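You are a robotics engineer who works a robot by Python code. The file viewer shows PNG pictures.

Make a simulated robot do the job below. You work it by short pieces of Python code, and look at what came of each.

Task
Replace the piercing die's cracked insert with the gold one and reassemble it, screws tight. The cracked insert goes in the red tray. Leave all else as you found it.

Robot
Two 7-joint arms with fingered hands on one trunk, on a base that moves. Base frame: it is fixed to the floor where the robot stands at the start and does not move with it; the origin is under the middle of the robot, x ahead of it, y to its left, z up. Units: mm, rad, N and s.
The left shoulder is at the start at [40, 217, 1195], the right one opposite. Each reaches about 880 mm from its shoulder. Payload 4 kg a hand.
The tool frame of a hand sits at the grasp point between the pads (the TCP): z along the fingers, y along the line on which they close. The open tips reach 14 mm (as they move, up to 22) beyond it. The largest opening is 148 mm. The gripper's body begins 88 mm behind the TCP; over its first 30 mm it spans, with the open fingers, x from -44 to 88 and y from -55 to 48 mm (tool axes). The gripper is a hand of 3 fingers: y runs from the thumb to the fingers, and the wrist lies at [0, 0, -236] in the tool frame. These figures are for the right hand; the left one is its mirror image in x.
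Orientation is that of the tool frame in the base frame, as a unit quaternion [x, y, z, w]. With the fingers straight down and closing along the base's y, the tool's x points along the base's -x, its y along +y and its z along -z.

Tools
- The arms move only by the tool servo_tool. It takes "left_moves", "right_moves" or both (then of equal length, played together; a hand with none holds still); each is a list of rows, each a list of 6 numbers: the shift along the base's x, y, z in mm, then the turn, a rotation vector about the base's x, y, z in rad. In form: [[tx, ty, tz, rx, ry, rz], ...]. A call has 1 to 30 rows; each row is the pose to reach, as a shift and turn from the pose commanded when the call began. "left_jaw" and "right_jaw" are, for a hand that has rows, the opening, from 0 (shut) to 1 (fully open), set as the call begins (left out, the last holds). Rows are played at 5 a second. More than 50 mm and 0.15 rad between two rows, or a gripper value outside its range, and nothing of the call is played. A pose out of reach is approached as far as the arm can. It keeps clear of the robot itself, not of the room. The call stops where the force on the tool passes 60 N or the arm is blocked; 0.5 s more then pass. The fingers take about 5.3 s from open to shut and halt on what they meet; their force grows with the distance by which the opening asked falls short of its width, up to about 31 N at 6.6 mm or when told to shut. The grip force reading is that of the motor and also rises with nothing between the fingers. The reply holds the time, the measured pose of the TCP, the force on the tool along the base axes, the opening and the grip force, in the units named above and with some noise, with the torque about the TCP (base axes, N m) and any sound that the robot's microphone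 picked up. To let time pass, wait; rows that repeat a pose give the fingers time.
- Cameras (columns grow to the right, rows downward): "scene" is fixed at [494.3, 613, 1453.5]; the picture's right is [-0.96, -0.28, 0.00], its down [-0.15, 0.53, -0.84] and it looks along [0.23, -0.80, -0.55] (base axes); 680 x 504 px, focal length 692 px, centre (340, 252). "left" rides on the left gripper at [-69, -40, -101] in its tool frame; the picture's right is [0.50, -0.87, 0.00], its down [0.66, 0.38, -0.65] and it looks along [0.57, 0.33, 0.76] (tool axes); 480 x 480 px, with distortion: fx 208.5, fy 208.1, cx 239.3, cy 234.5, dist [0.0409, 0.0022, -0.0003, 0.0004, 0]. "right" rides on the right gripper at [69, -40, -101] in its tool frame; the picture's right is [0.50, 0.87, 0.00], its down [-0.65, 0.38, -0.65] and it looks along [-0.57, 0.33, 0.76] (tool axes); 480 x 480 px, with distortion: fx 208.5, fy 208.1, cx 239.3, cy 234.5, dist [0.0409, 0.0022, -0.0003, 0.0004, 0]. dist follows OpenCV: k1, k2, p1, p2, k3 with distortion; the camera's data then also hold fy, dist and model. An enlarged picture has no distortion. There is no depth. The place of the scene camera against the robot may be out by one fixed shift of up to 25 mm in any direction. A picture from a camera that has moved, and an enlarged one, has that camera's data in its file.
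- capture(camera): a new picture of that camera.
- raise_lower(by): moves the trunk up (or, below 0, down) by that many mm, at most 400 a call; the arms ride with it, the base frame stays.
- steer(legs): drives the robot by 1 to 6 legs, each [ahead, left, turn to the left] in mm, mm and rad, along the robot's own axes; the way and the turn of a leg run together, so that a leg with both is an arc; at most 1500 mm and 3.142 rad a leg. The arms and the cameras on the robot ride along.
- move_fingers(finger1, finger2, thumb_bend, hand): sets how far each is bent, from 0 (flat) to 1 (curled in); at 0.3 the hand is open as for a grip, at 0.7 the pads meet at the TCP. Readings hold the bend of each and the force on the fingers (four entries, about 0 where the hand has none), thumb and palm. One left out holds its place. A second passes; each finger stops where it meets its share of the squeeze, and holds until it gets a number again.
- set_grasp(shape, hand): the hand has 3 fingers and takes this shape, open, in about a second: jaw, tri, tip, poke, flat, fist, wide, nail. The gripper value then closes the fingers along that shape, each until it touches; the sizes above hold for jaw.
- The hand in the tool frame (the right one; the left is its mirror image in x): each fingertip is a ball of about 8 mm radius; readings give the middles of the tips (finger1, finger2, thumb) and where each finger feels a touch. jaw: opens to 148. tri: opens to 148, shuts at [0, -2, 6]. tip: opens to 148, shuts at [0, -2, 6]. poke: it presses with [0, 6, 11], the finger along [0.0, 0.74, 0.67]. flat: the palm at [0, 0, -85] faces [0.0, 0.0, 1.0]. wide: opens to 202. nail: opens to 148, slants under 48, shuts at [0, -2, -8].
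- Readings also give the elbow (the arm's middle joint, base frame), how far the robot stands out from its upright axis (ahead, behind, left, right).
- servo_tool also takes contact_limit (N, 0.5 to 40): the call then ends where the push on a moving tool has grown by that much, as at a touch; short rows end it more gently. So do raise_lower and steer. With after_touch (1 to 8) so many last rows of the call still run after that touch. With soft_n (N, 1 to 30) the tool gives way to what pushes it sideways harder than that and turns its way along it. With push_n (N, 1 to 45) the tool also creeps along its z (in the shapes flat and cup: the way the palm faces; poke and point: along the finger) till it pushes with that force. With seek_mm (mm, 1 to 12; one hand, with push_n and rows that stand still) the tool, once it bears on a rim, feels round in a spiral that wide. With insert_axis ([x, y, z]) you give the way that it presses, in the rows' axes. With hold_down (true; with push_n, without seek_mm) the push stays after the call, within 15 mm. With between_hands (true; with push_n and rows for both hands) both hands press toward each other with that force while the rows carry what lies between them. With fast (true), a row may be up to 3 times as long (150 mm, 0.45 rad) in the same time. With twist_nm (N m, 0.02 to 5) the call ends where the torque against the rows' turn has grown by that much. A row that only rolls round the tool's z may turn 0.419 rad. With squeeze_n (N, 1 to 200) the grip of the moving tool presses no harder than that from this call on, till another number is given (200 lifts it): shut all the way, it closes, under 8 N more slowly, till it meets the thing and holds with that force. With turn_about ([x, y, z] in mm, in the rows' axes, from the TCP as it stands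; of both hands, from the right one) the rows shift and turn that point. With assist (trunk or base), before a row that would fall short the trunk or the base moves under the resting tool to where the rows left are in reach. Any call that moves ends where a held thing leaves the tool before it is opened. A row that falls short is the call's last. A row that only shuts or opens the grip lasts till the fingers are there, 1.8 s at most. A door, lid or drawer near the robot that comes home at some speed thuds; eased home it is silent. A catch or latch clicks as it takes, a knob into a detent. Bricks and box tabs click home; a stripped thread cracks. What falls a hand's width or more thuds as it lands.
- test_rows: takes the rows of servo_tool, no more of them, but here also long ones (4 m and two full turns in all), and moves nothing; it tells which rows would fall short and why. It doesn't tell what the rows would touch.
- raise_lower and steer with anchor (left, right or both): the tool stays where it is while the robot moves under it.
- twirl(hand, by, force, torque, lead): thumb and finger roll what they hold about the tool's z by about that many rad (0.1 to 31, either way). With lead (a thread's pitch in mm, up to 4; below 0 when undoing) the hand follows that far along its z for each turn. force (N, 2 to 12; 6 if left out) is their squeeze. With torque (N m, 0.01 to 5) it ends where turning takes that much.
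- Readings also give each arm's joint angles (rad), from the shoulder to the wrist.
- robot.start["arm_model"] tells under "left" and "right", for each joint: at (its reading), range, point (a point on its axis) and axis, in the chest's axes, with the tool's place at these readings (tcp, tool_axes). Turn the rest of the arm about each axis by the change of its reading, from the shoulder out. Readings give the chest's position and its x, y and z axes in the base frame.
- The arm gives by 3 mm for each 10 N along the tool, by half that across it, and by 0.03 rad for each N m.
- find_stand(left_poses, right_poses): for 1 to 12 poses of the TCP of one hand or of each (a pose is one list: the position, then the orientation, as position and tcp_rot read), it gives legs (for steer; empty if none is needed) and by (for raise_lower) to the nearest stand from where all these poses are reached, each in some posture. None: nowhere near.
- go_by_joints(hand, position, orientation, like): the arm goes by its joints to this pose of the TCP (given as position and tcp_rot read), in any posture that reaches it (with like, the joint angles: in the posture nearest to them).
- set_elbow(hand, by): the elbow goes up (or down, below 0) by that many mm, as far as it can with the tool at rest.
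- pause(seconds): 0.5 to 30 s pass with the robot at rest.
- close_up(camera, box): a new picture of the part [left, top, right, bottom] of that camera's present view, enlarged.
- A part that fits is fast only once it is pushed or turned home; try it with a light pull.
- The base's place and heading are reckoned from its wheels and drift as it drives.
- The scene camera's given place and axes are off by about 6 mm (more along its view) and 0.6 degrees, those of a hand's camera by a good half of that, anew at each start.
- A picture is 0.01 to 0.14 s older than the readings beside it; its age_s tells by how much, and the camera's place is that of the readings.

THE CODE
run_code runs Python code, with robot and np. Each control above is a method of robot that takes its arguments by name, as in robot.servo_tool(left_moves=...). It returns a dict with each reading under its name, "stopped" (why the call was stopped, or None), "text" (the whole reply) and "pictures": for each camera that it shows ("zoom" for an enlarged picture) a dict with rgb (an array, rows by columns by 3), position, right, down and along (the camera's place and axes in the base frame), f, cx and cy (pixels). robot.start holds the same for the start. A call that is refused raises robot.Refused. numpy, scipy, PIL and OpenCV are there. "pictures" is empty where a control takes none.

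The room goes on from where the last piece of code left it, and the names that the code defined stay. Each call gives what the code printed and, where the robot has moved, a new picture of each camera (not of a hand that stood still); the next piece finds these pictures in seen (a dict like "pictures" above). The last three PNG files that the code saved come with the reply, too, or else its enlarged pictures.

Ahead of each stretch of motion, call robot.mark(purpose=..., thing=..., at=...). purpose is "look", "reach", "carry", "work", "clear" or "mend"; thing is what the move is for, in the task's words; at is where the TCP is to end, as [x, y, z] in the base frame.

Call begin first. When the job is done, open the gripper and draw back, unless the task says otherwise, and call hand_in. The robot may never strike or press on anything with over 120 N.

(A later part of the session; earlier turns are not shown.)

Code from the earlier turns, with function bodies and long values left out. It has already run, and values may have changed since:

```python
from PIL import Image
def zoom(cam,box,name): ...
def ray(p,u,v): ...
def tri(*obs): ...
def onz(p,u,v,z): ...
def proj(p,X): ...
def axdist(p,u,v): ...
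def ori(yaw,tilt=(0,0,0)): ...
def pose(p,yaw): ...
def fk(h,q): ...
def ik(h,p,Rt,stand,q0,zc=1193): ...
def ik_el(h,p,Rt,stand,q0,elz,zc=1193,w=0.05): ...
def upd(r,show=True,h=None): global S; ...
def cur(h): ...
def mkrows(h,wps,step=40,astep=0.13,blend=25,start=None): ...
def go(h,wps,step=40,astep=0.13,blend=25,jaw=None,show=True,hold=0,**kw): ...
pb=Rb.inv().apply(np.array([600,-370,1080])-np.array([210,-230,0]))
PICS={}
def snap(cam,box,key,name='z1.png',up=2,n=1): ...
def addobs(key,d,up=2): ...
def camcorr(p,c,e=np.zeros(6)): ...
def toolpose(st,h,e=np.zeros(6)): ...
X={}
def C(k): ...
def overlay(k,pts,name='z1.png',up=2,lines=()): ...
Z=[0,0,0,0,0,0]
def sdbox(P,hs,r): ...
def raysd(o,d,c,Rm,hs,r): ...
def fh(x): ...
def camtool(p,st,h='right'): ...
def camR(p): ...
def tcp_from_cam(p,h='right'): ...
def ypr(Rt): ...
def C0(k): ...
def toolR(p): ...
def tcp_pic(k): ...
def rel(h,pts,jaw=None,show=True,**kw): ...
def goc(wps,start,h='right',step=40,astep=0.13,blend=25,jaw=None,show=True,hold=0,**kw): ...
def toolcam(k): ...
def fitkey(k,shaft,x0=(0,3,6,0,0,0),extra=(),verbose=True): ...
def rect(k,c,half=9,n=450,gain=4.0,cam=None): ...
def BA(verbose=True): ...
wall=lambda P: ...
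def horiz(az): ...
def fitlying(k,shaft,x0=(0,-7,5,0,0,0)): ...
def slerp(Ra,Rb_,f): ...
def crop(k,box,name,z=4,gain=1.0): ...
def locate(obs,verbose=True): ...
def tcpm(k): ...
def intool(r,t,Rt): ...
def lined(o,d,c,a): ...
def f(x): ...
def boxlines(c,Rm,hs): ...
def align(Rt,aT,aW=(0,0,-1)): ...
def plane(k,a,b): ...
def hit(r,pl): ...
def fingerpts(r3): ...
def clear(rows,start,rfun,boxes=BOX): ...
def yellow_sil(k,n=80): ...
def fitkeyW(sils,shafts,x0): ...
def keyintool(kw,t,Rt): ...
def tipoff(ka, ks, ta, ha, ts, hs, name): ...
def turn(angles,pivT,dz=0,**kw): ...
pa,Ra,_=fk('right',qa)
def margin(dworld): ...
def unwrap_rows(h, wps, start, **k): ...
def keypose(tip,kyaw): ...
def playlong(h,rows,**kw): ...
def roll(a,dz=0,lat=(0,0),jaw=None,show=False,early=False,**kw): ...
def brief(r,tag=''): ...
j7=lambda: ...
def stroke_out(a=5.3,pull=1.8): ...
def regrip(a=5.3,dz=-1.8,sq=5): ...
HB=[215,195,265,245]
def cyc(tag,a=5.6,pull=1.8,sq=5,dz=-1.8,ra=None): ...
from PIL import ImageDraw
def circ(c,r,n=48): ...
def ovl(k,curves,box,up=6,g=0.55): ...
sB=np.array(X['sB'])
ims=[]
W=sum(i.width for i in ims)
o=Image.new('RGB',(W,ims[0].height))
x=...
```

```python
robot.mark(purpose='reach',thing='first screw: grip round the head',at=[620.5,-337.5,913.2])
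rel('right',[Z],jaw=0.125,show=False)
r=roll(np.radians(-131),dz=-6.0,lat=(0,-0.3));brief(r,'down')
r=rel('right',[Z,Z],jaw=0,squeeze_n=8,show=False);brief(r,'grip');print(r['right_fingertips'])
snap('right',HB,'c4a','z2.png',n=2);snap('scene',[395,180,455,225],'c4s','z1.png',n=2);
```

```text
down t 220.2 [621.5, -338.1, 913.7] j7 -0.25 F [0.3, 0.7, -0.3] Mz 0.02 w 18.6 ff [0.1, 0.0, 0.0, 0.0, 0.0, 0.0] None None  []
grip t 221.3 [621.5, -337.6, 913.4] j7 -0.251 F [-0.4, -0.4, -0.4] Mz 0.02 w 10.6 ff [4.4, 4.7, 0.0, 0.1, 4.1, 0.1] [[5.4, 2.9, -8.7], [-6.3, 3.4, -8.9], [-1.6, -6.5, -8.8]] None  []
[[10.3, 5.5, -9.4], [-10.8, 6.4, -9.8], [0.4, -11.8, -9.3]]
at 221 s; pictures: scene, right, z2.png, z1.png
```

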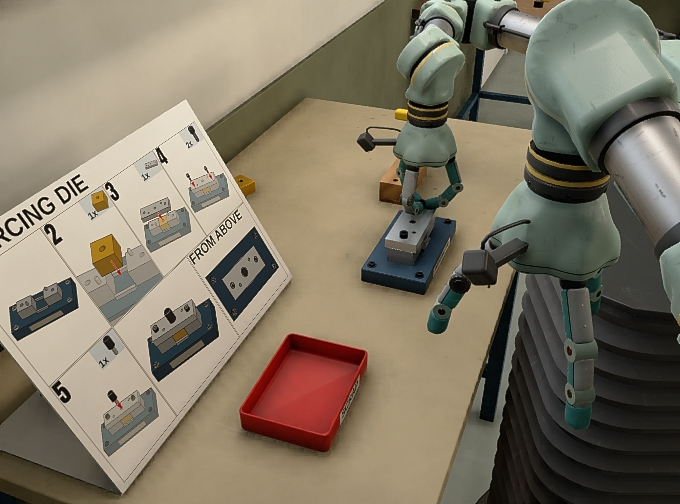

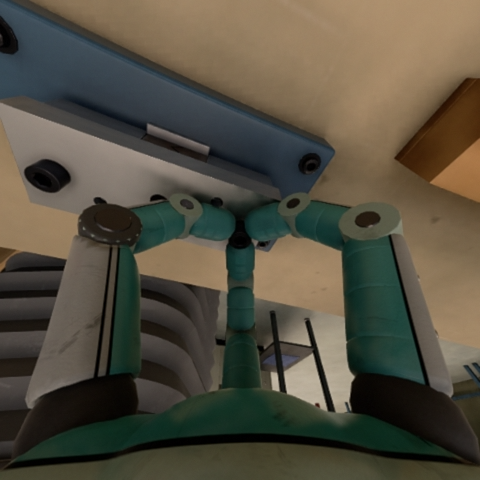

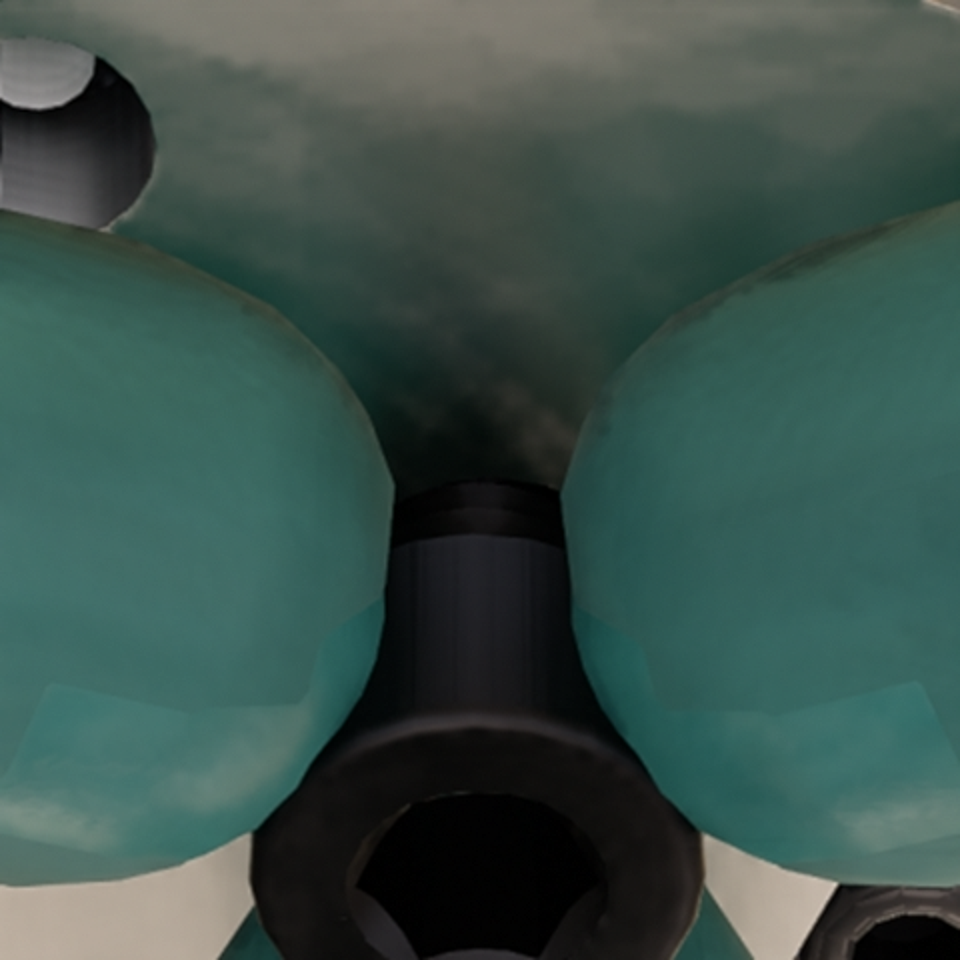

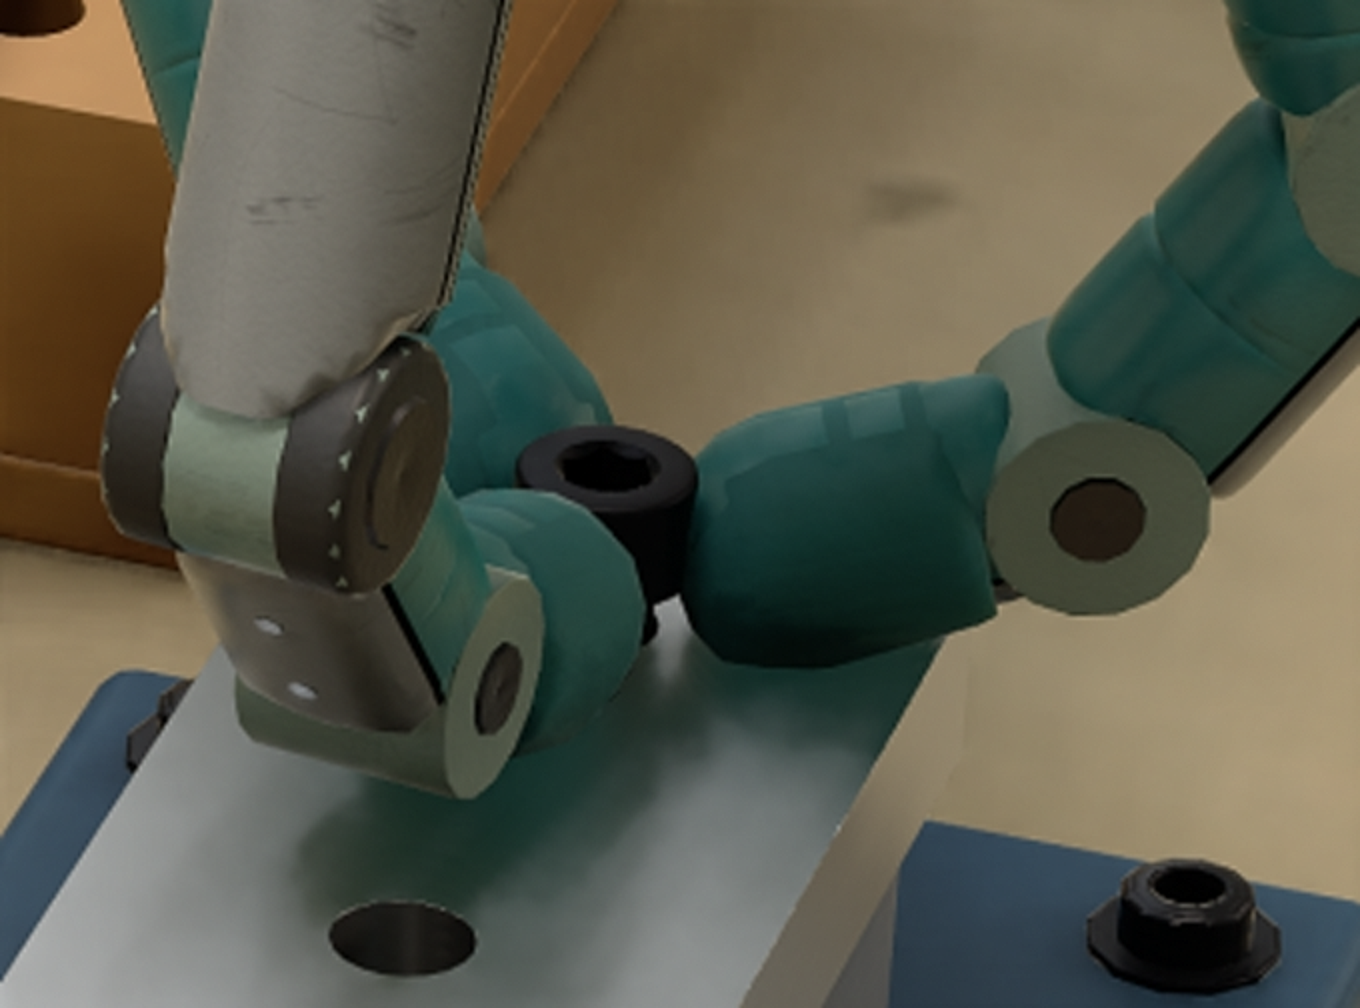

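```python
robot.mark(purpose='carry',thing='first screw: out of the plate, to a hole of the wooden block',at=[684,-497.5,892])
r=rel('right',[[0,0,z] for z in (2,5,9,14,19,23)],contact_limit=5,show=False);brief(r,'lift');print(r['right_fingertips'])
snap('right',[205,175,275,245],'c5a','z2.png',n=2);snap('scene',[395,175,455,220],'c5s','z1.png',n=2);
```

```text
lift t 222.8 [621.5, -337.8, 936.1] j7 -0.276 F [-0.6, -0.2, -0.4] Mz -0.02 w 0.7 ff [0.0, 0.0, 0.0, 0.1, 0.0, 0.0] None stopped in row 6 (right hand): the held thing left the tool; the commanded pose is now the measured one  []
[[7.0, 4.4, -8.4], [-6.7, 3.3, -7.5], [0.9, -7.8, -8.1]]
at 223 s; pictures: scene, right, z2.png, z1.png
```

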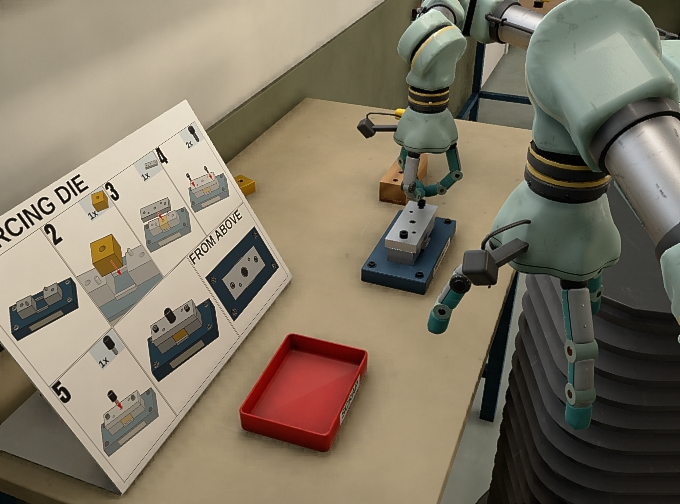

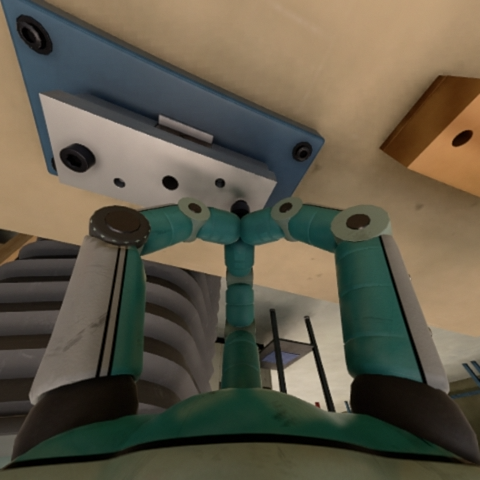

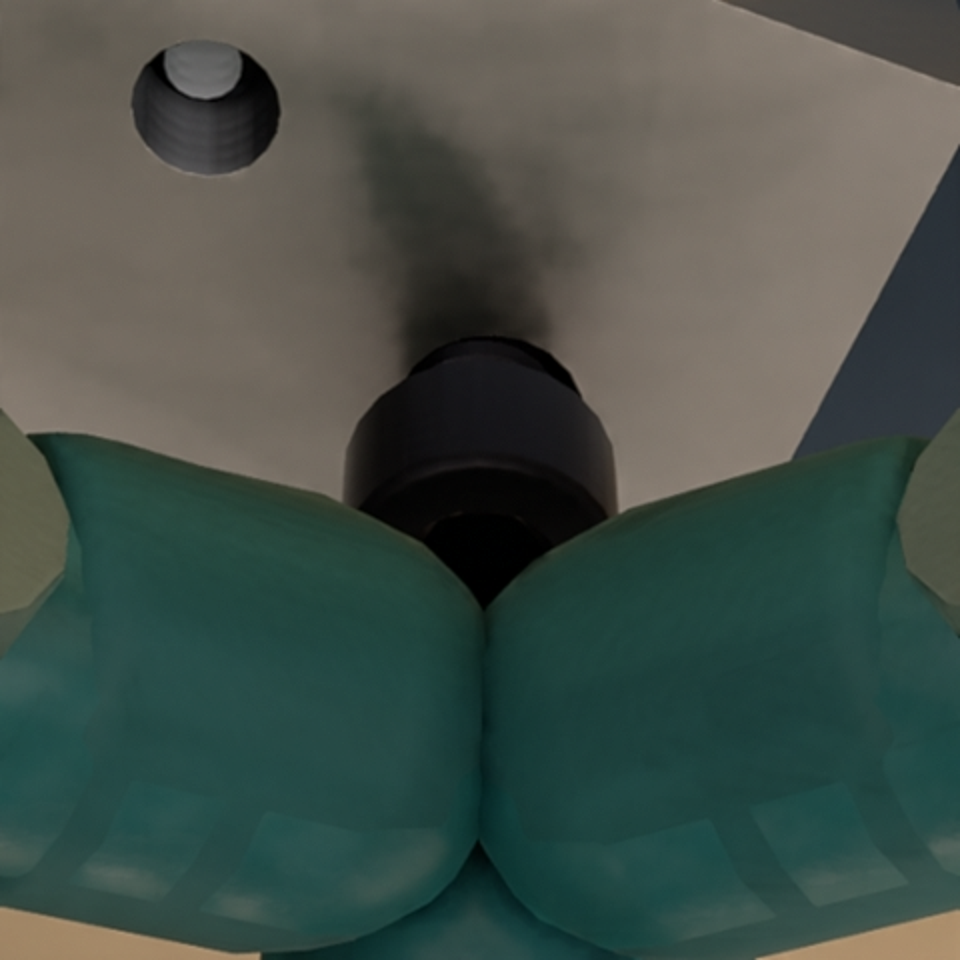

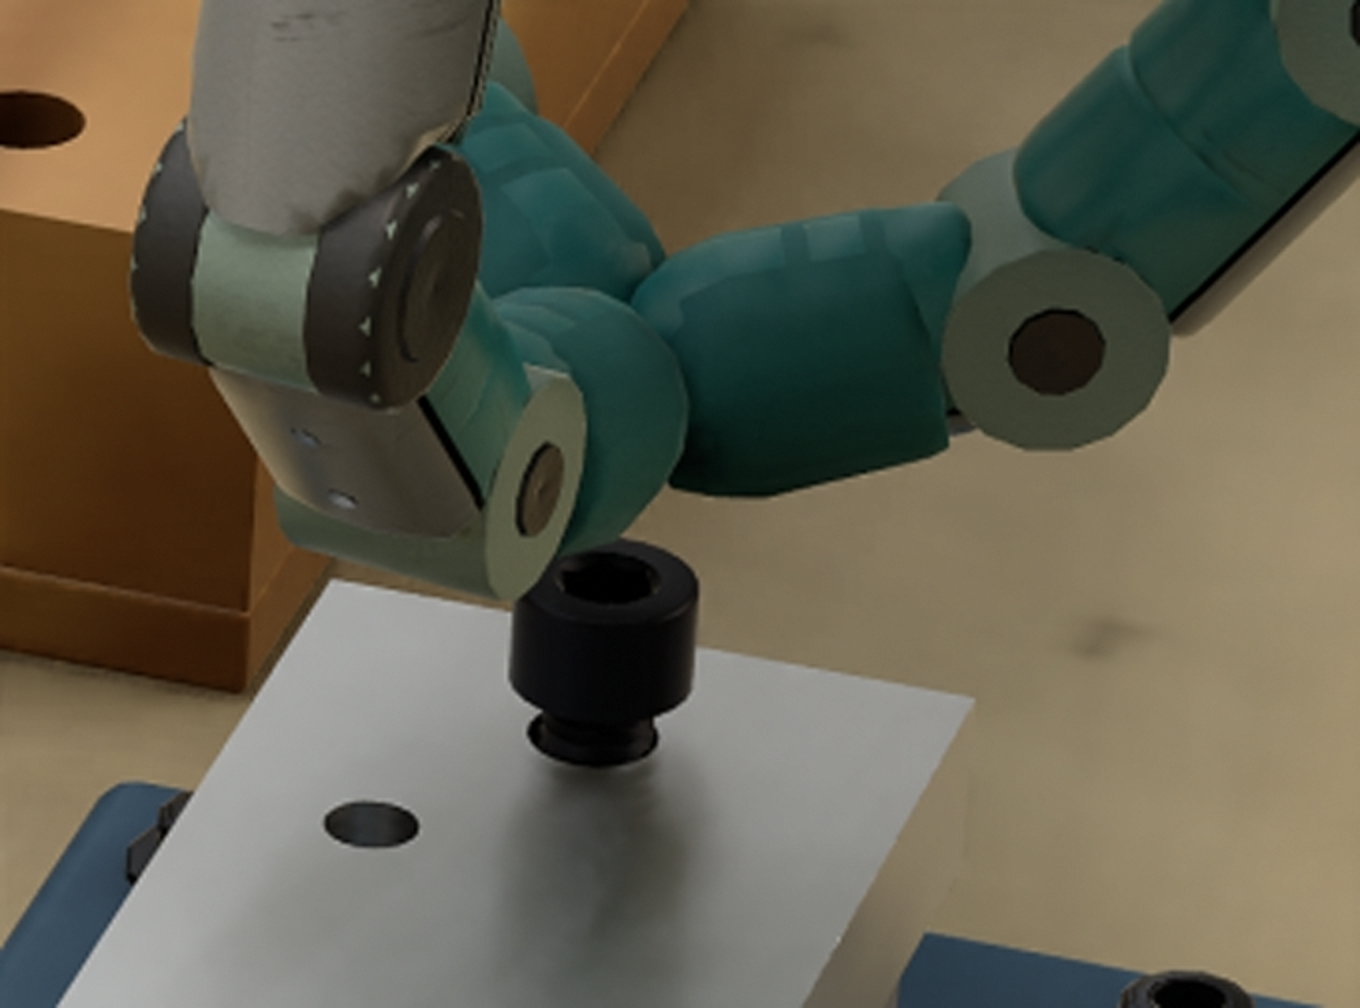

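```python
p=snap('scene',[410,194,434,212],'c6s',None,n=4)
im=ovl('c6s',[(circ([*sB[:2],913.7],4.5),'yellow'),(circ([*sB[:2],913.7+5.0],6.5),'red'),(circ([*sB[:2],921.4+5.0],6.5),'cyan'),(circ([*sB[:2],921.4+5.0],3.5),'cyan')],[0,0,680,504],up=2,g=0.45);im.save('z1.png')
p=snap('right',[225,190,255,220],'c6a',None,n=4)
ovl('c6a',[],[0,0,480,480],up=2,g=0.45).save('z2.png')
print([k for k in PICS])
```

```text
['a1', 's1', 'a1f', 'a2', 's2', 'a2w', 'a3', 's3', 'a4', 's4', 'a5', 's5', 'a5b', 'a5c', 's5b', 'a6', 's6', 'a6b', 'a7', 's7', 'a8', 's8', 'a9', 's9', 'a10', 's10', 'a10b', 'a11', 's11', 'a12', 's12', 'a12w', 'a13', 's13', 'a14', 'a15', 's15', 'a16', 's16', 'a17', 's17', 'a17b', 's17c', 'a17c', 'a18', 's18', 'a18b', 's19', 's20', 'a21', 's21', 'a22', 's22', 'a23', 's23', 'a24', 's24', 'a25', 's25', 'a25b', 's26', 'a26b', 's27', 'a27b', 's28', 'a28b', 's29', 'a29b', 's30', 'a30b', 'a31', 's31', 'a32', 's32', 'a33', 's33', 'a33b', 's34', 'a34b', 's35', 'a35b', 's36', 'a36b', 's37', 'a37b', 's38', 'a38b', 's39', 'a39b', 's40', 's41', 's42', 'a42b', 's43', 's44', 'a44', 's45', 'a45', 's46', 'a46', 's47', 'a47', 'a48', 's48', 'a49', 's49', 's_a', 'r_a', 'c1a', 'c1b', 'c1s', 'c2a', 'c2b', 'c2s', 'c3a', 'c3b', 'c3s', 'c4a', 'c4s', 'c5a', 'c5s', 'c6s', 'c6a']
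at 223 s; pictures: z1.png, z2.png
```

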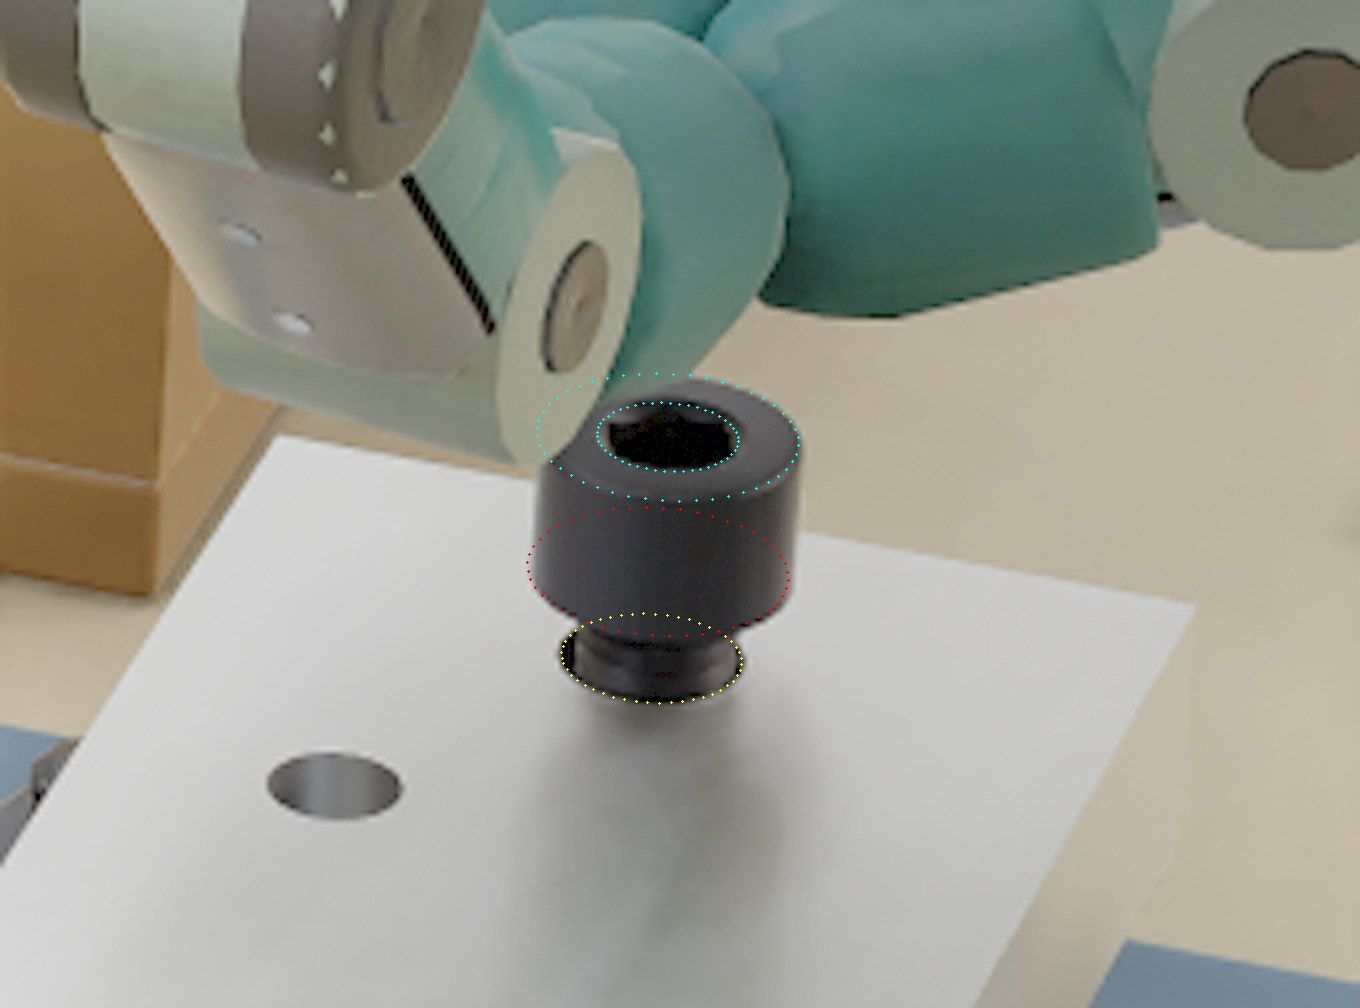

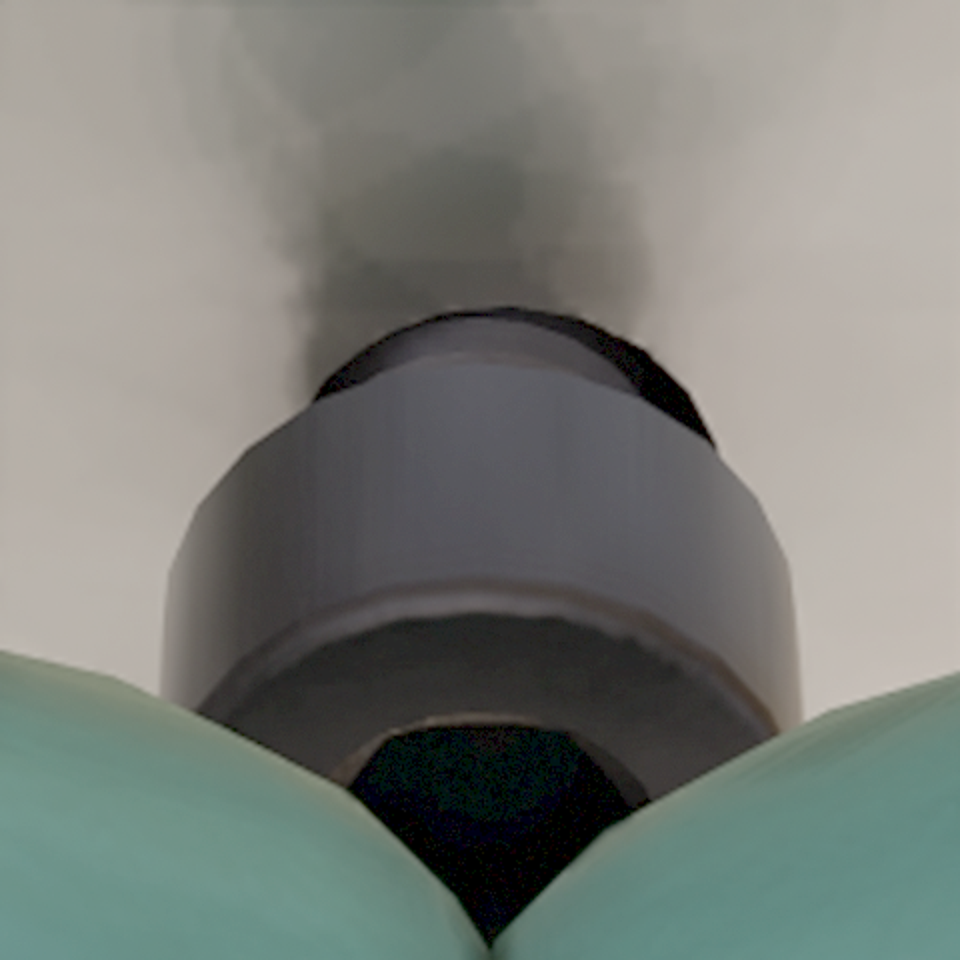

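```python
robot.mark(purpose='mend',thing='first screw: grip again, turn off the last thread',at=[621,-337.5,913.2])
rel('right',[Z],jaw=0.135,show=False)
r=roll(np.radians(-160),dz=913.1-936.1,lat=(-0.4,0));brief(r,'down')
r=rel('right',[Z],jaw=0,squeeze_n=9,show=False);brief(r,'grip');print(r['right_fingertips'])
HB=[212,195,268,251]
pa=snap('right',HB,'c7a',None,n=2)
robot.mark(purpose='work',thing='first screw: turn off the last thread',at=[621,-337.5,917])
r=roll(np.radians(160),dz=3.0);brief(r,'turn');print(r['right_fingertips'])
pb=snap('right',HB,'c7b',None,n=2)
def pair(pa,pb,name='z2.png'):
    im=np.hstack([pa['rgb'],pb['rgb']]).astype(float);im=(255*(im/255)**0.5).astype(np.uint8)
    Image.fromarray(im).resize((im.shape[1]*3//2,im.shape[0]*3//2),Image.BICUBIC).save(name)
pair(pa,pb);snap('scene',[395,180,455,225],'c7s','z1.png',n=2);
```

```text
Traceback (most recent call last):
  File "code99", line 3, in <module>
    r=roll(np.radians(-160),dz=913.1-936.1,lat=(-0.4,0));brief(r,'down')
  File "code88", line 4, in roll
    return rel('right',[[lat[0]*b,lat[1]*b,dz*b,0,0,a*x] for x,b in zip(f_,g)],jaw=jaw,show=show,**kw)
  File "code29", line 5, in rel
    return upd(robot.servo_tool(**a,**kw),show,h)
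               ~~~~~~~~~~~~~~~~^^^^^^^^^^
Refused: row 2 steps farther than a row can; nothing moved
at 224 s; pictures: scene, right
```

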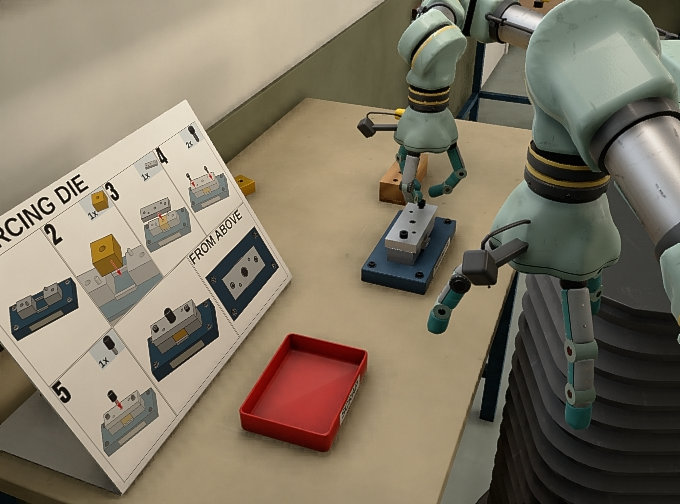

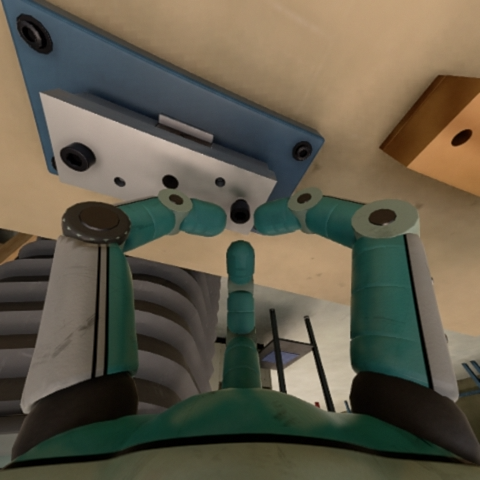

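```python
def rolldown(a,dz,lat=(0,0),jaw=None,**kw):
    # quick roll first, the longer shift in the last rows
    sg=np.sign(a);tail=[0.14,0.10,0.05,0.0];a1=abs(a)-sum(tail);n=int(np.ceil(a1/0.41+.5));w=np.ones(n);w[0]=.5;f_=np.cumsum(w)/w.sum()
    z1=np.sign(dz)*min(abs(dz)*.4,0.9*w.sum())
    rows=[[0,0,z1*x,0,0,sg*a1*x] for x in f_]
    for t,g in zip(np.cumsum(tail),(.3,.65,.9,1)): rows.append([lat[0]*g,lat[1]*g,z1+(dz-z1)*g,0,0,sg*(a1+t)])
    return rel('right',rows,jaw=jaw,show=False,**kw)
r=rolldown(np.radians(-160),913.1-936.1,lat=(-0.4,0));brief(r,'down')
r=rel('right',[Z],jaw=0,squeeze_n=9,show=False);brief(r,'grip');print(r['right_fingertips'])
HB=[212,195,268,251]
pa=snap('right',HB,'c7a',None,n=2)
robot.mark(purpose='work',thing='first screw: turn off the last thread',at=[621,-337.5,917])
r=roll(np.radians(160),dz=3.0);brief(r,'turn');print(r['right_fingertips'])
pb=snap('right',HB,'c7b',None,n=2)
def pair(pa,pb,name='z2.png'):
    im=np.hstack([pa['rgb'],pb['rgb']]).astype(float);im=(255*(im/255)**0.5).astype(np.uint8)
    Image.fromarray(im).resize((im.shape[1]*3//2,im.shape[0]*3//2),Image.BICUBIC).save(name)
pair(pa,pb);snap('scene',[395,180,455,225],'c7s','z1.png',n=2);
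```

```text
down t 226.4 [621.4, -337.0, 911.7] j7 2.33 F [-0.6, 0.2, 1.1] Mz 0.0 w 19.3 ff [0.7, 0.9, 0.0, 0.0, 0.1, 0.0] [[15.3, 8.6, -0.3], [-14.4, 9.1, -0.1], None] None  []
grip t 227.5 [621.1, -337.6, 912.0] j7 2.33 F [0.8, 0.1, 0.3] Mz -0.03 w 10.7 ff [6.1, 7.0, 0.0, 0.0, 6.5, 0.1] [[6.2, 2.6, -9.4], [-6.5, 4.3, -8.2], [-0.8, -6.9, -9.3]] None  []
[[10.1, 6.7, -9.5], [-10.1, 6.5, -8.3], [0.0, -12.5, -9.1]]
turn t 229.7 [621.1, -338.3, 916.3] j7 -0.253 F [-0.1, -0.6, 2.7] Mz -0.02 w 10.7 ff [6.2, 5.6, 0.0, 0.1, 4.5, 0.0] [[5.8, 1.9, -6.1], [-4.7, 2.9, -4.7], [0.3, -5.6, -5.3]] None  []
[[11.9, 4.2, -8.8], [-9.8, 7.4, -8.2], [0.0, -12.5, -9.1]]
at 230 s; pictures: scene, right, z2.png, z1.png
```

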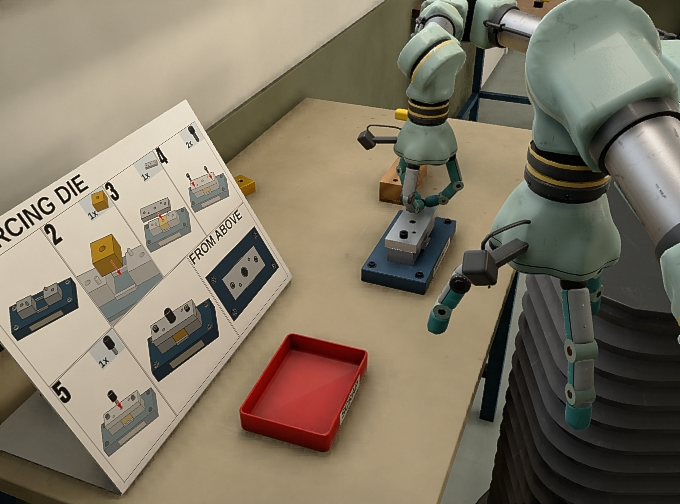

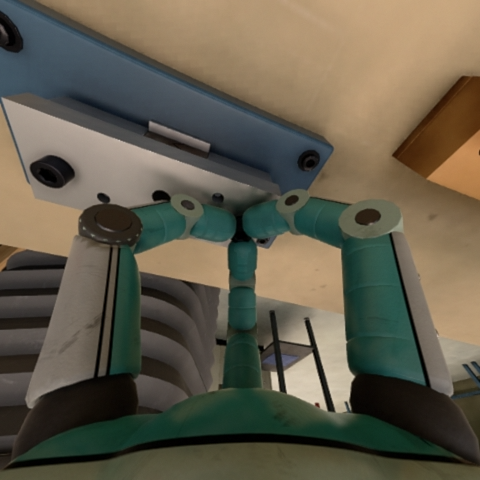

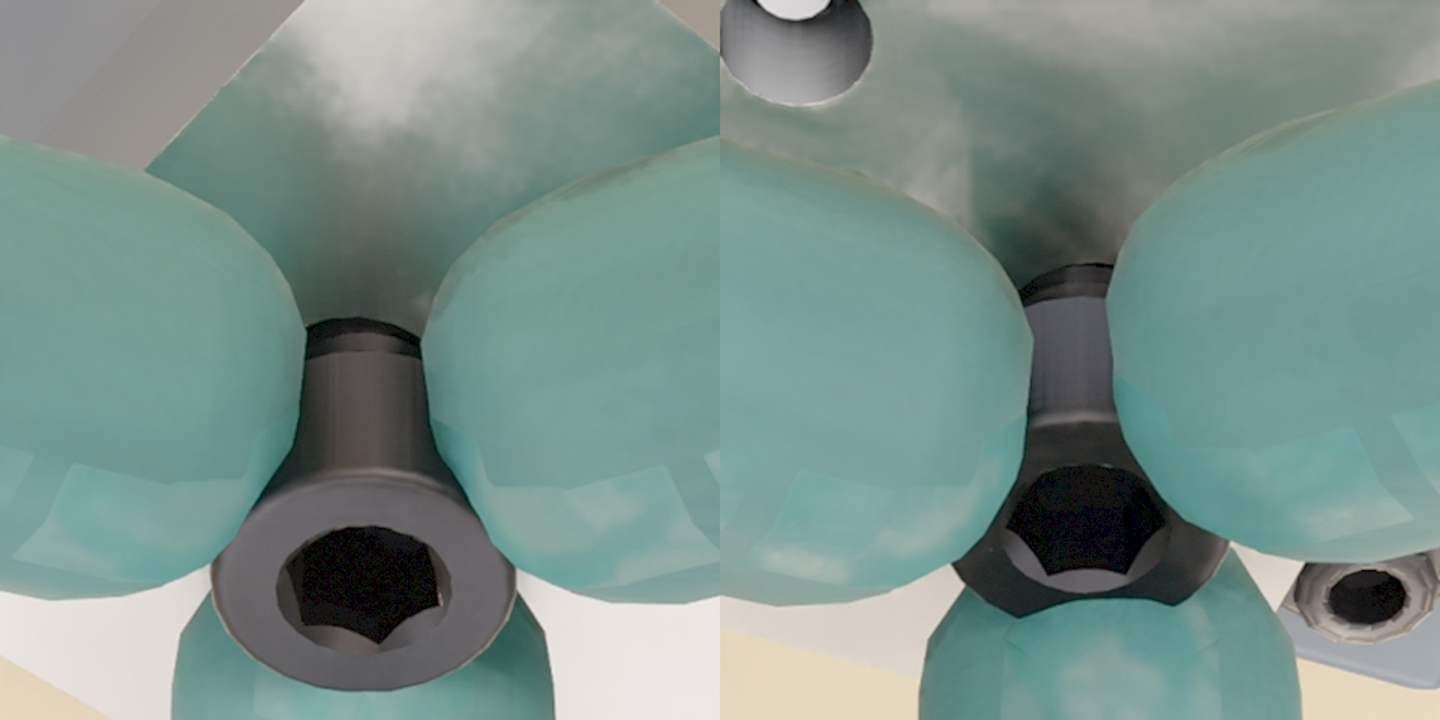

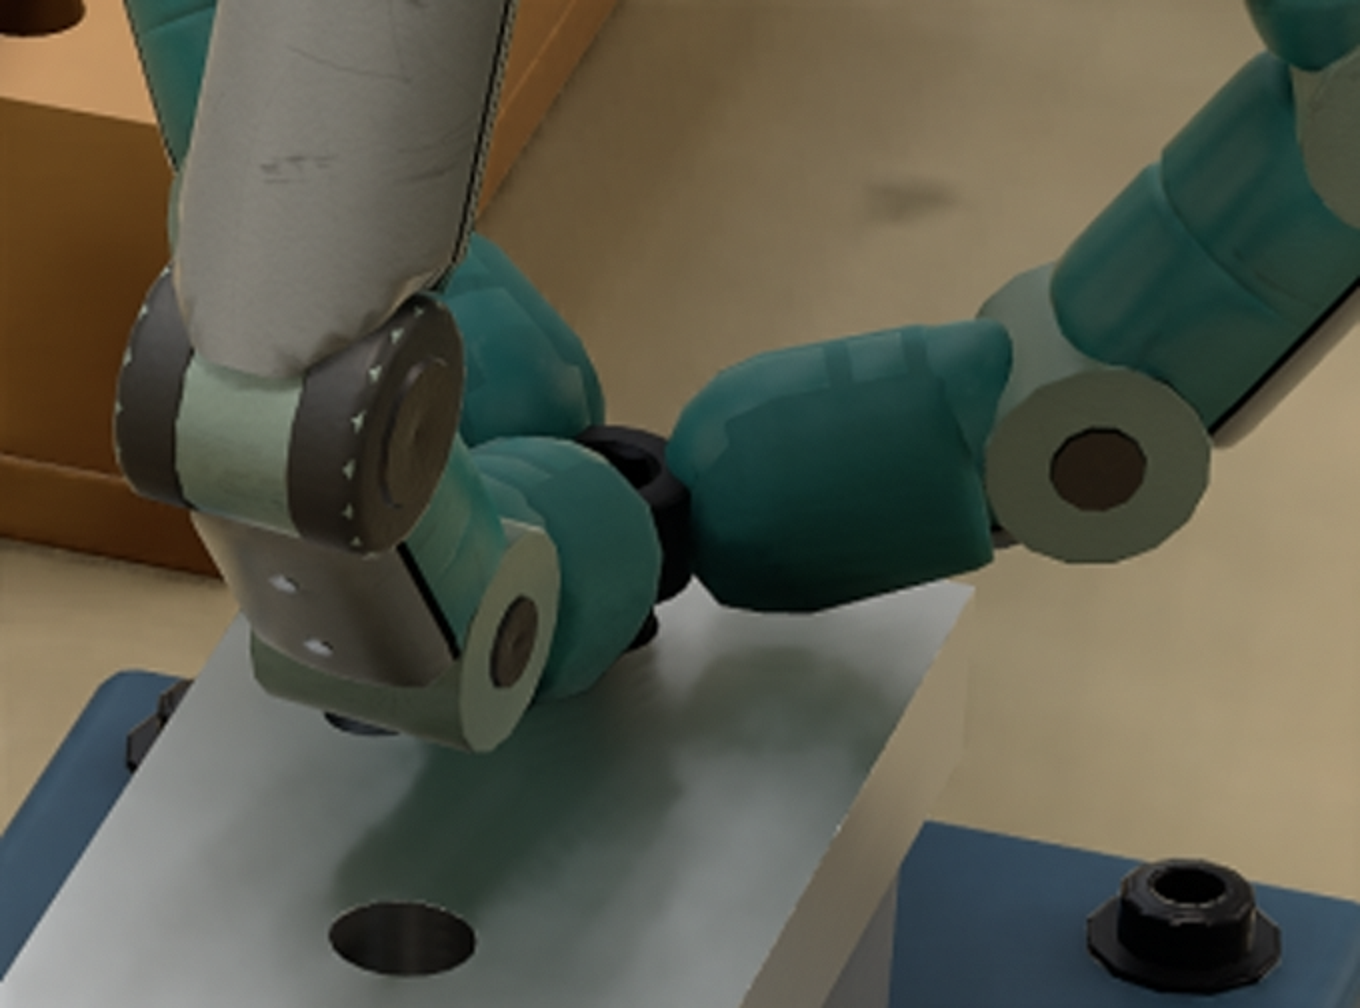

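```python
snap('scene',[150,115,250,215],'sh4','z1.png',n=3)
snap('scene',[130,270,230,385],'sh6','z2.png',n=3)
snap('scene',[355,170,468,283],'die7','z3.png',n=3);
```

```text
at 230 s; pictures: z1.png, z2.png, z3.png
```

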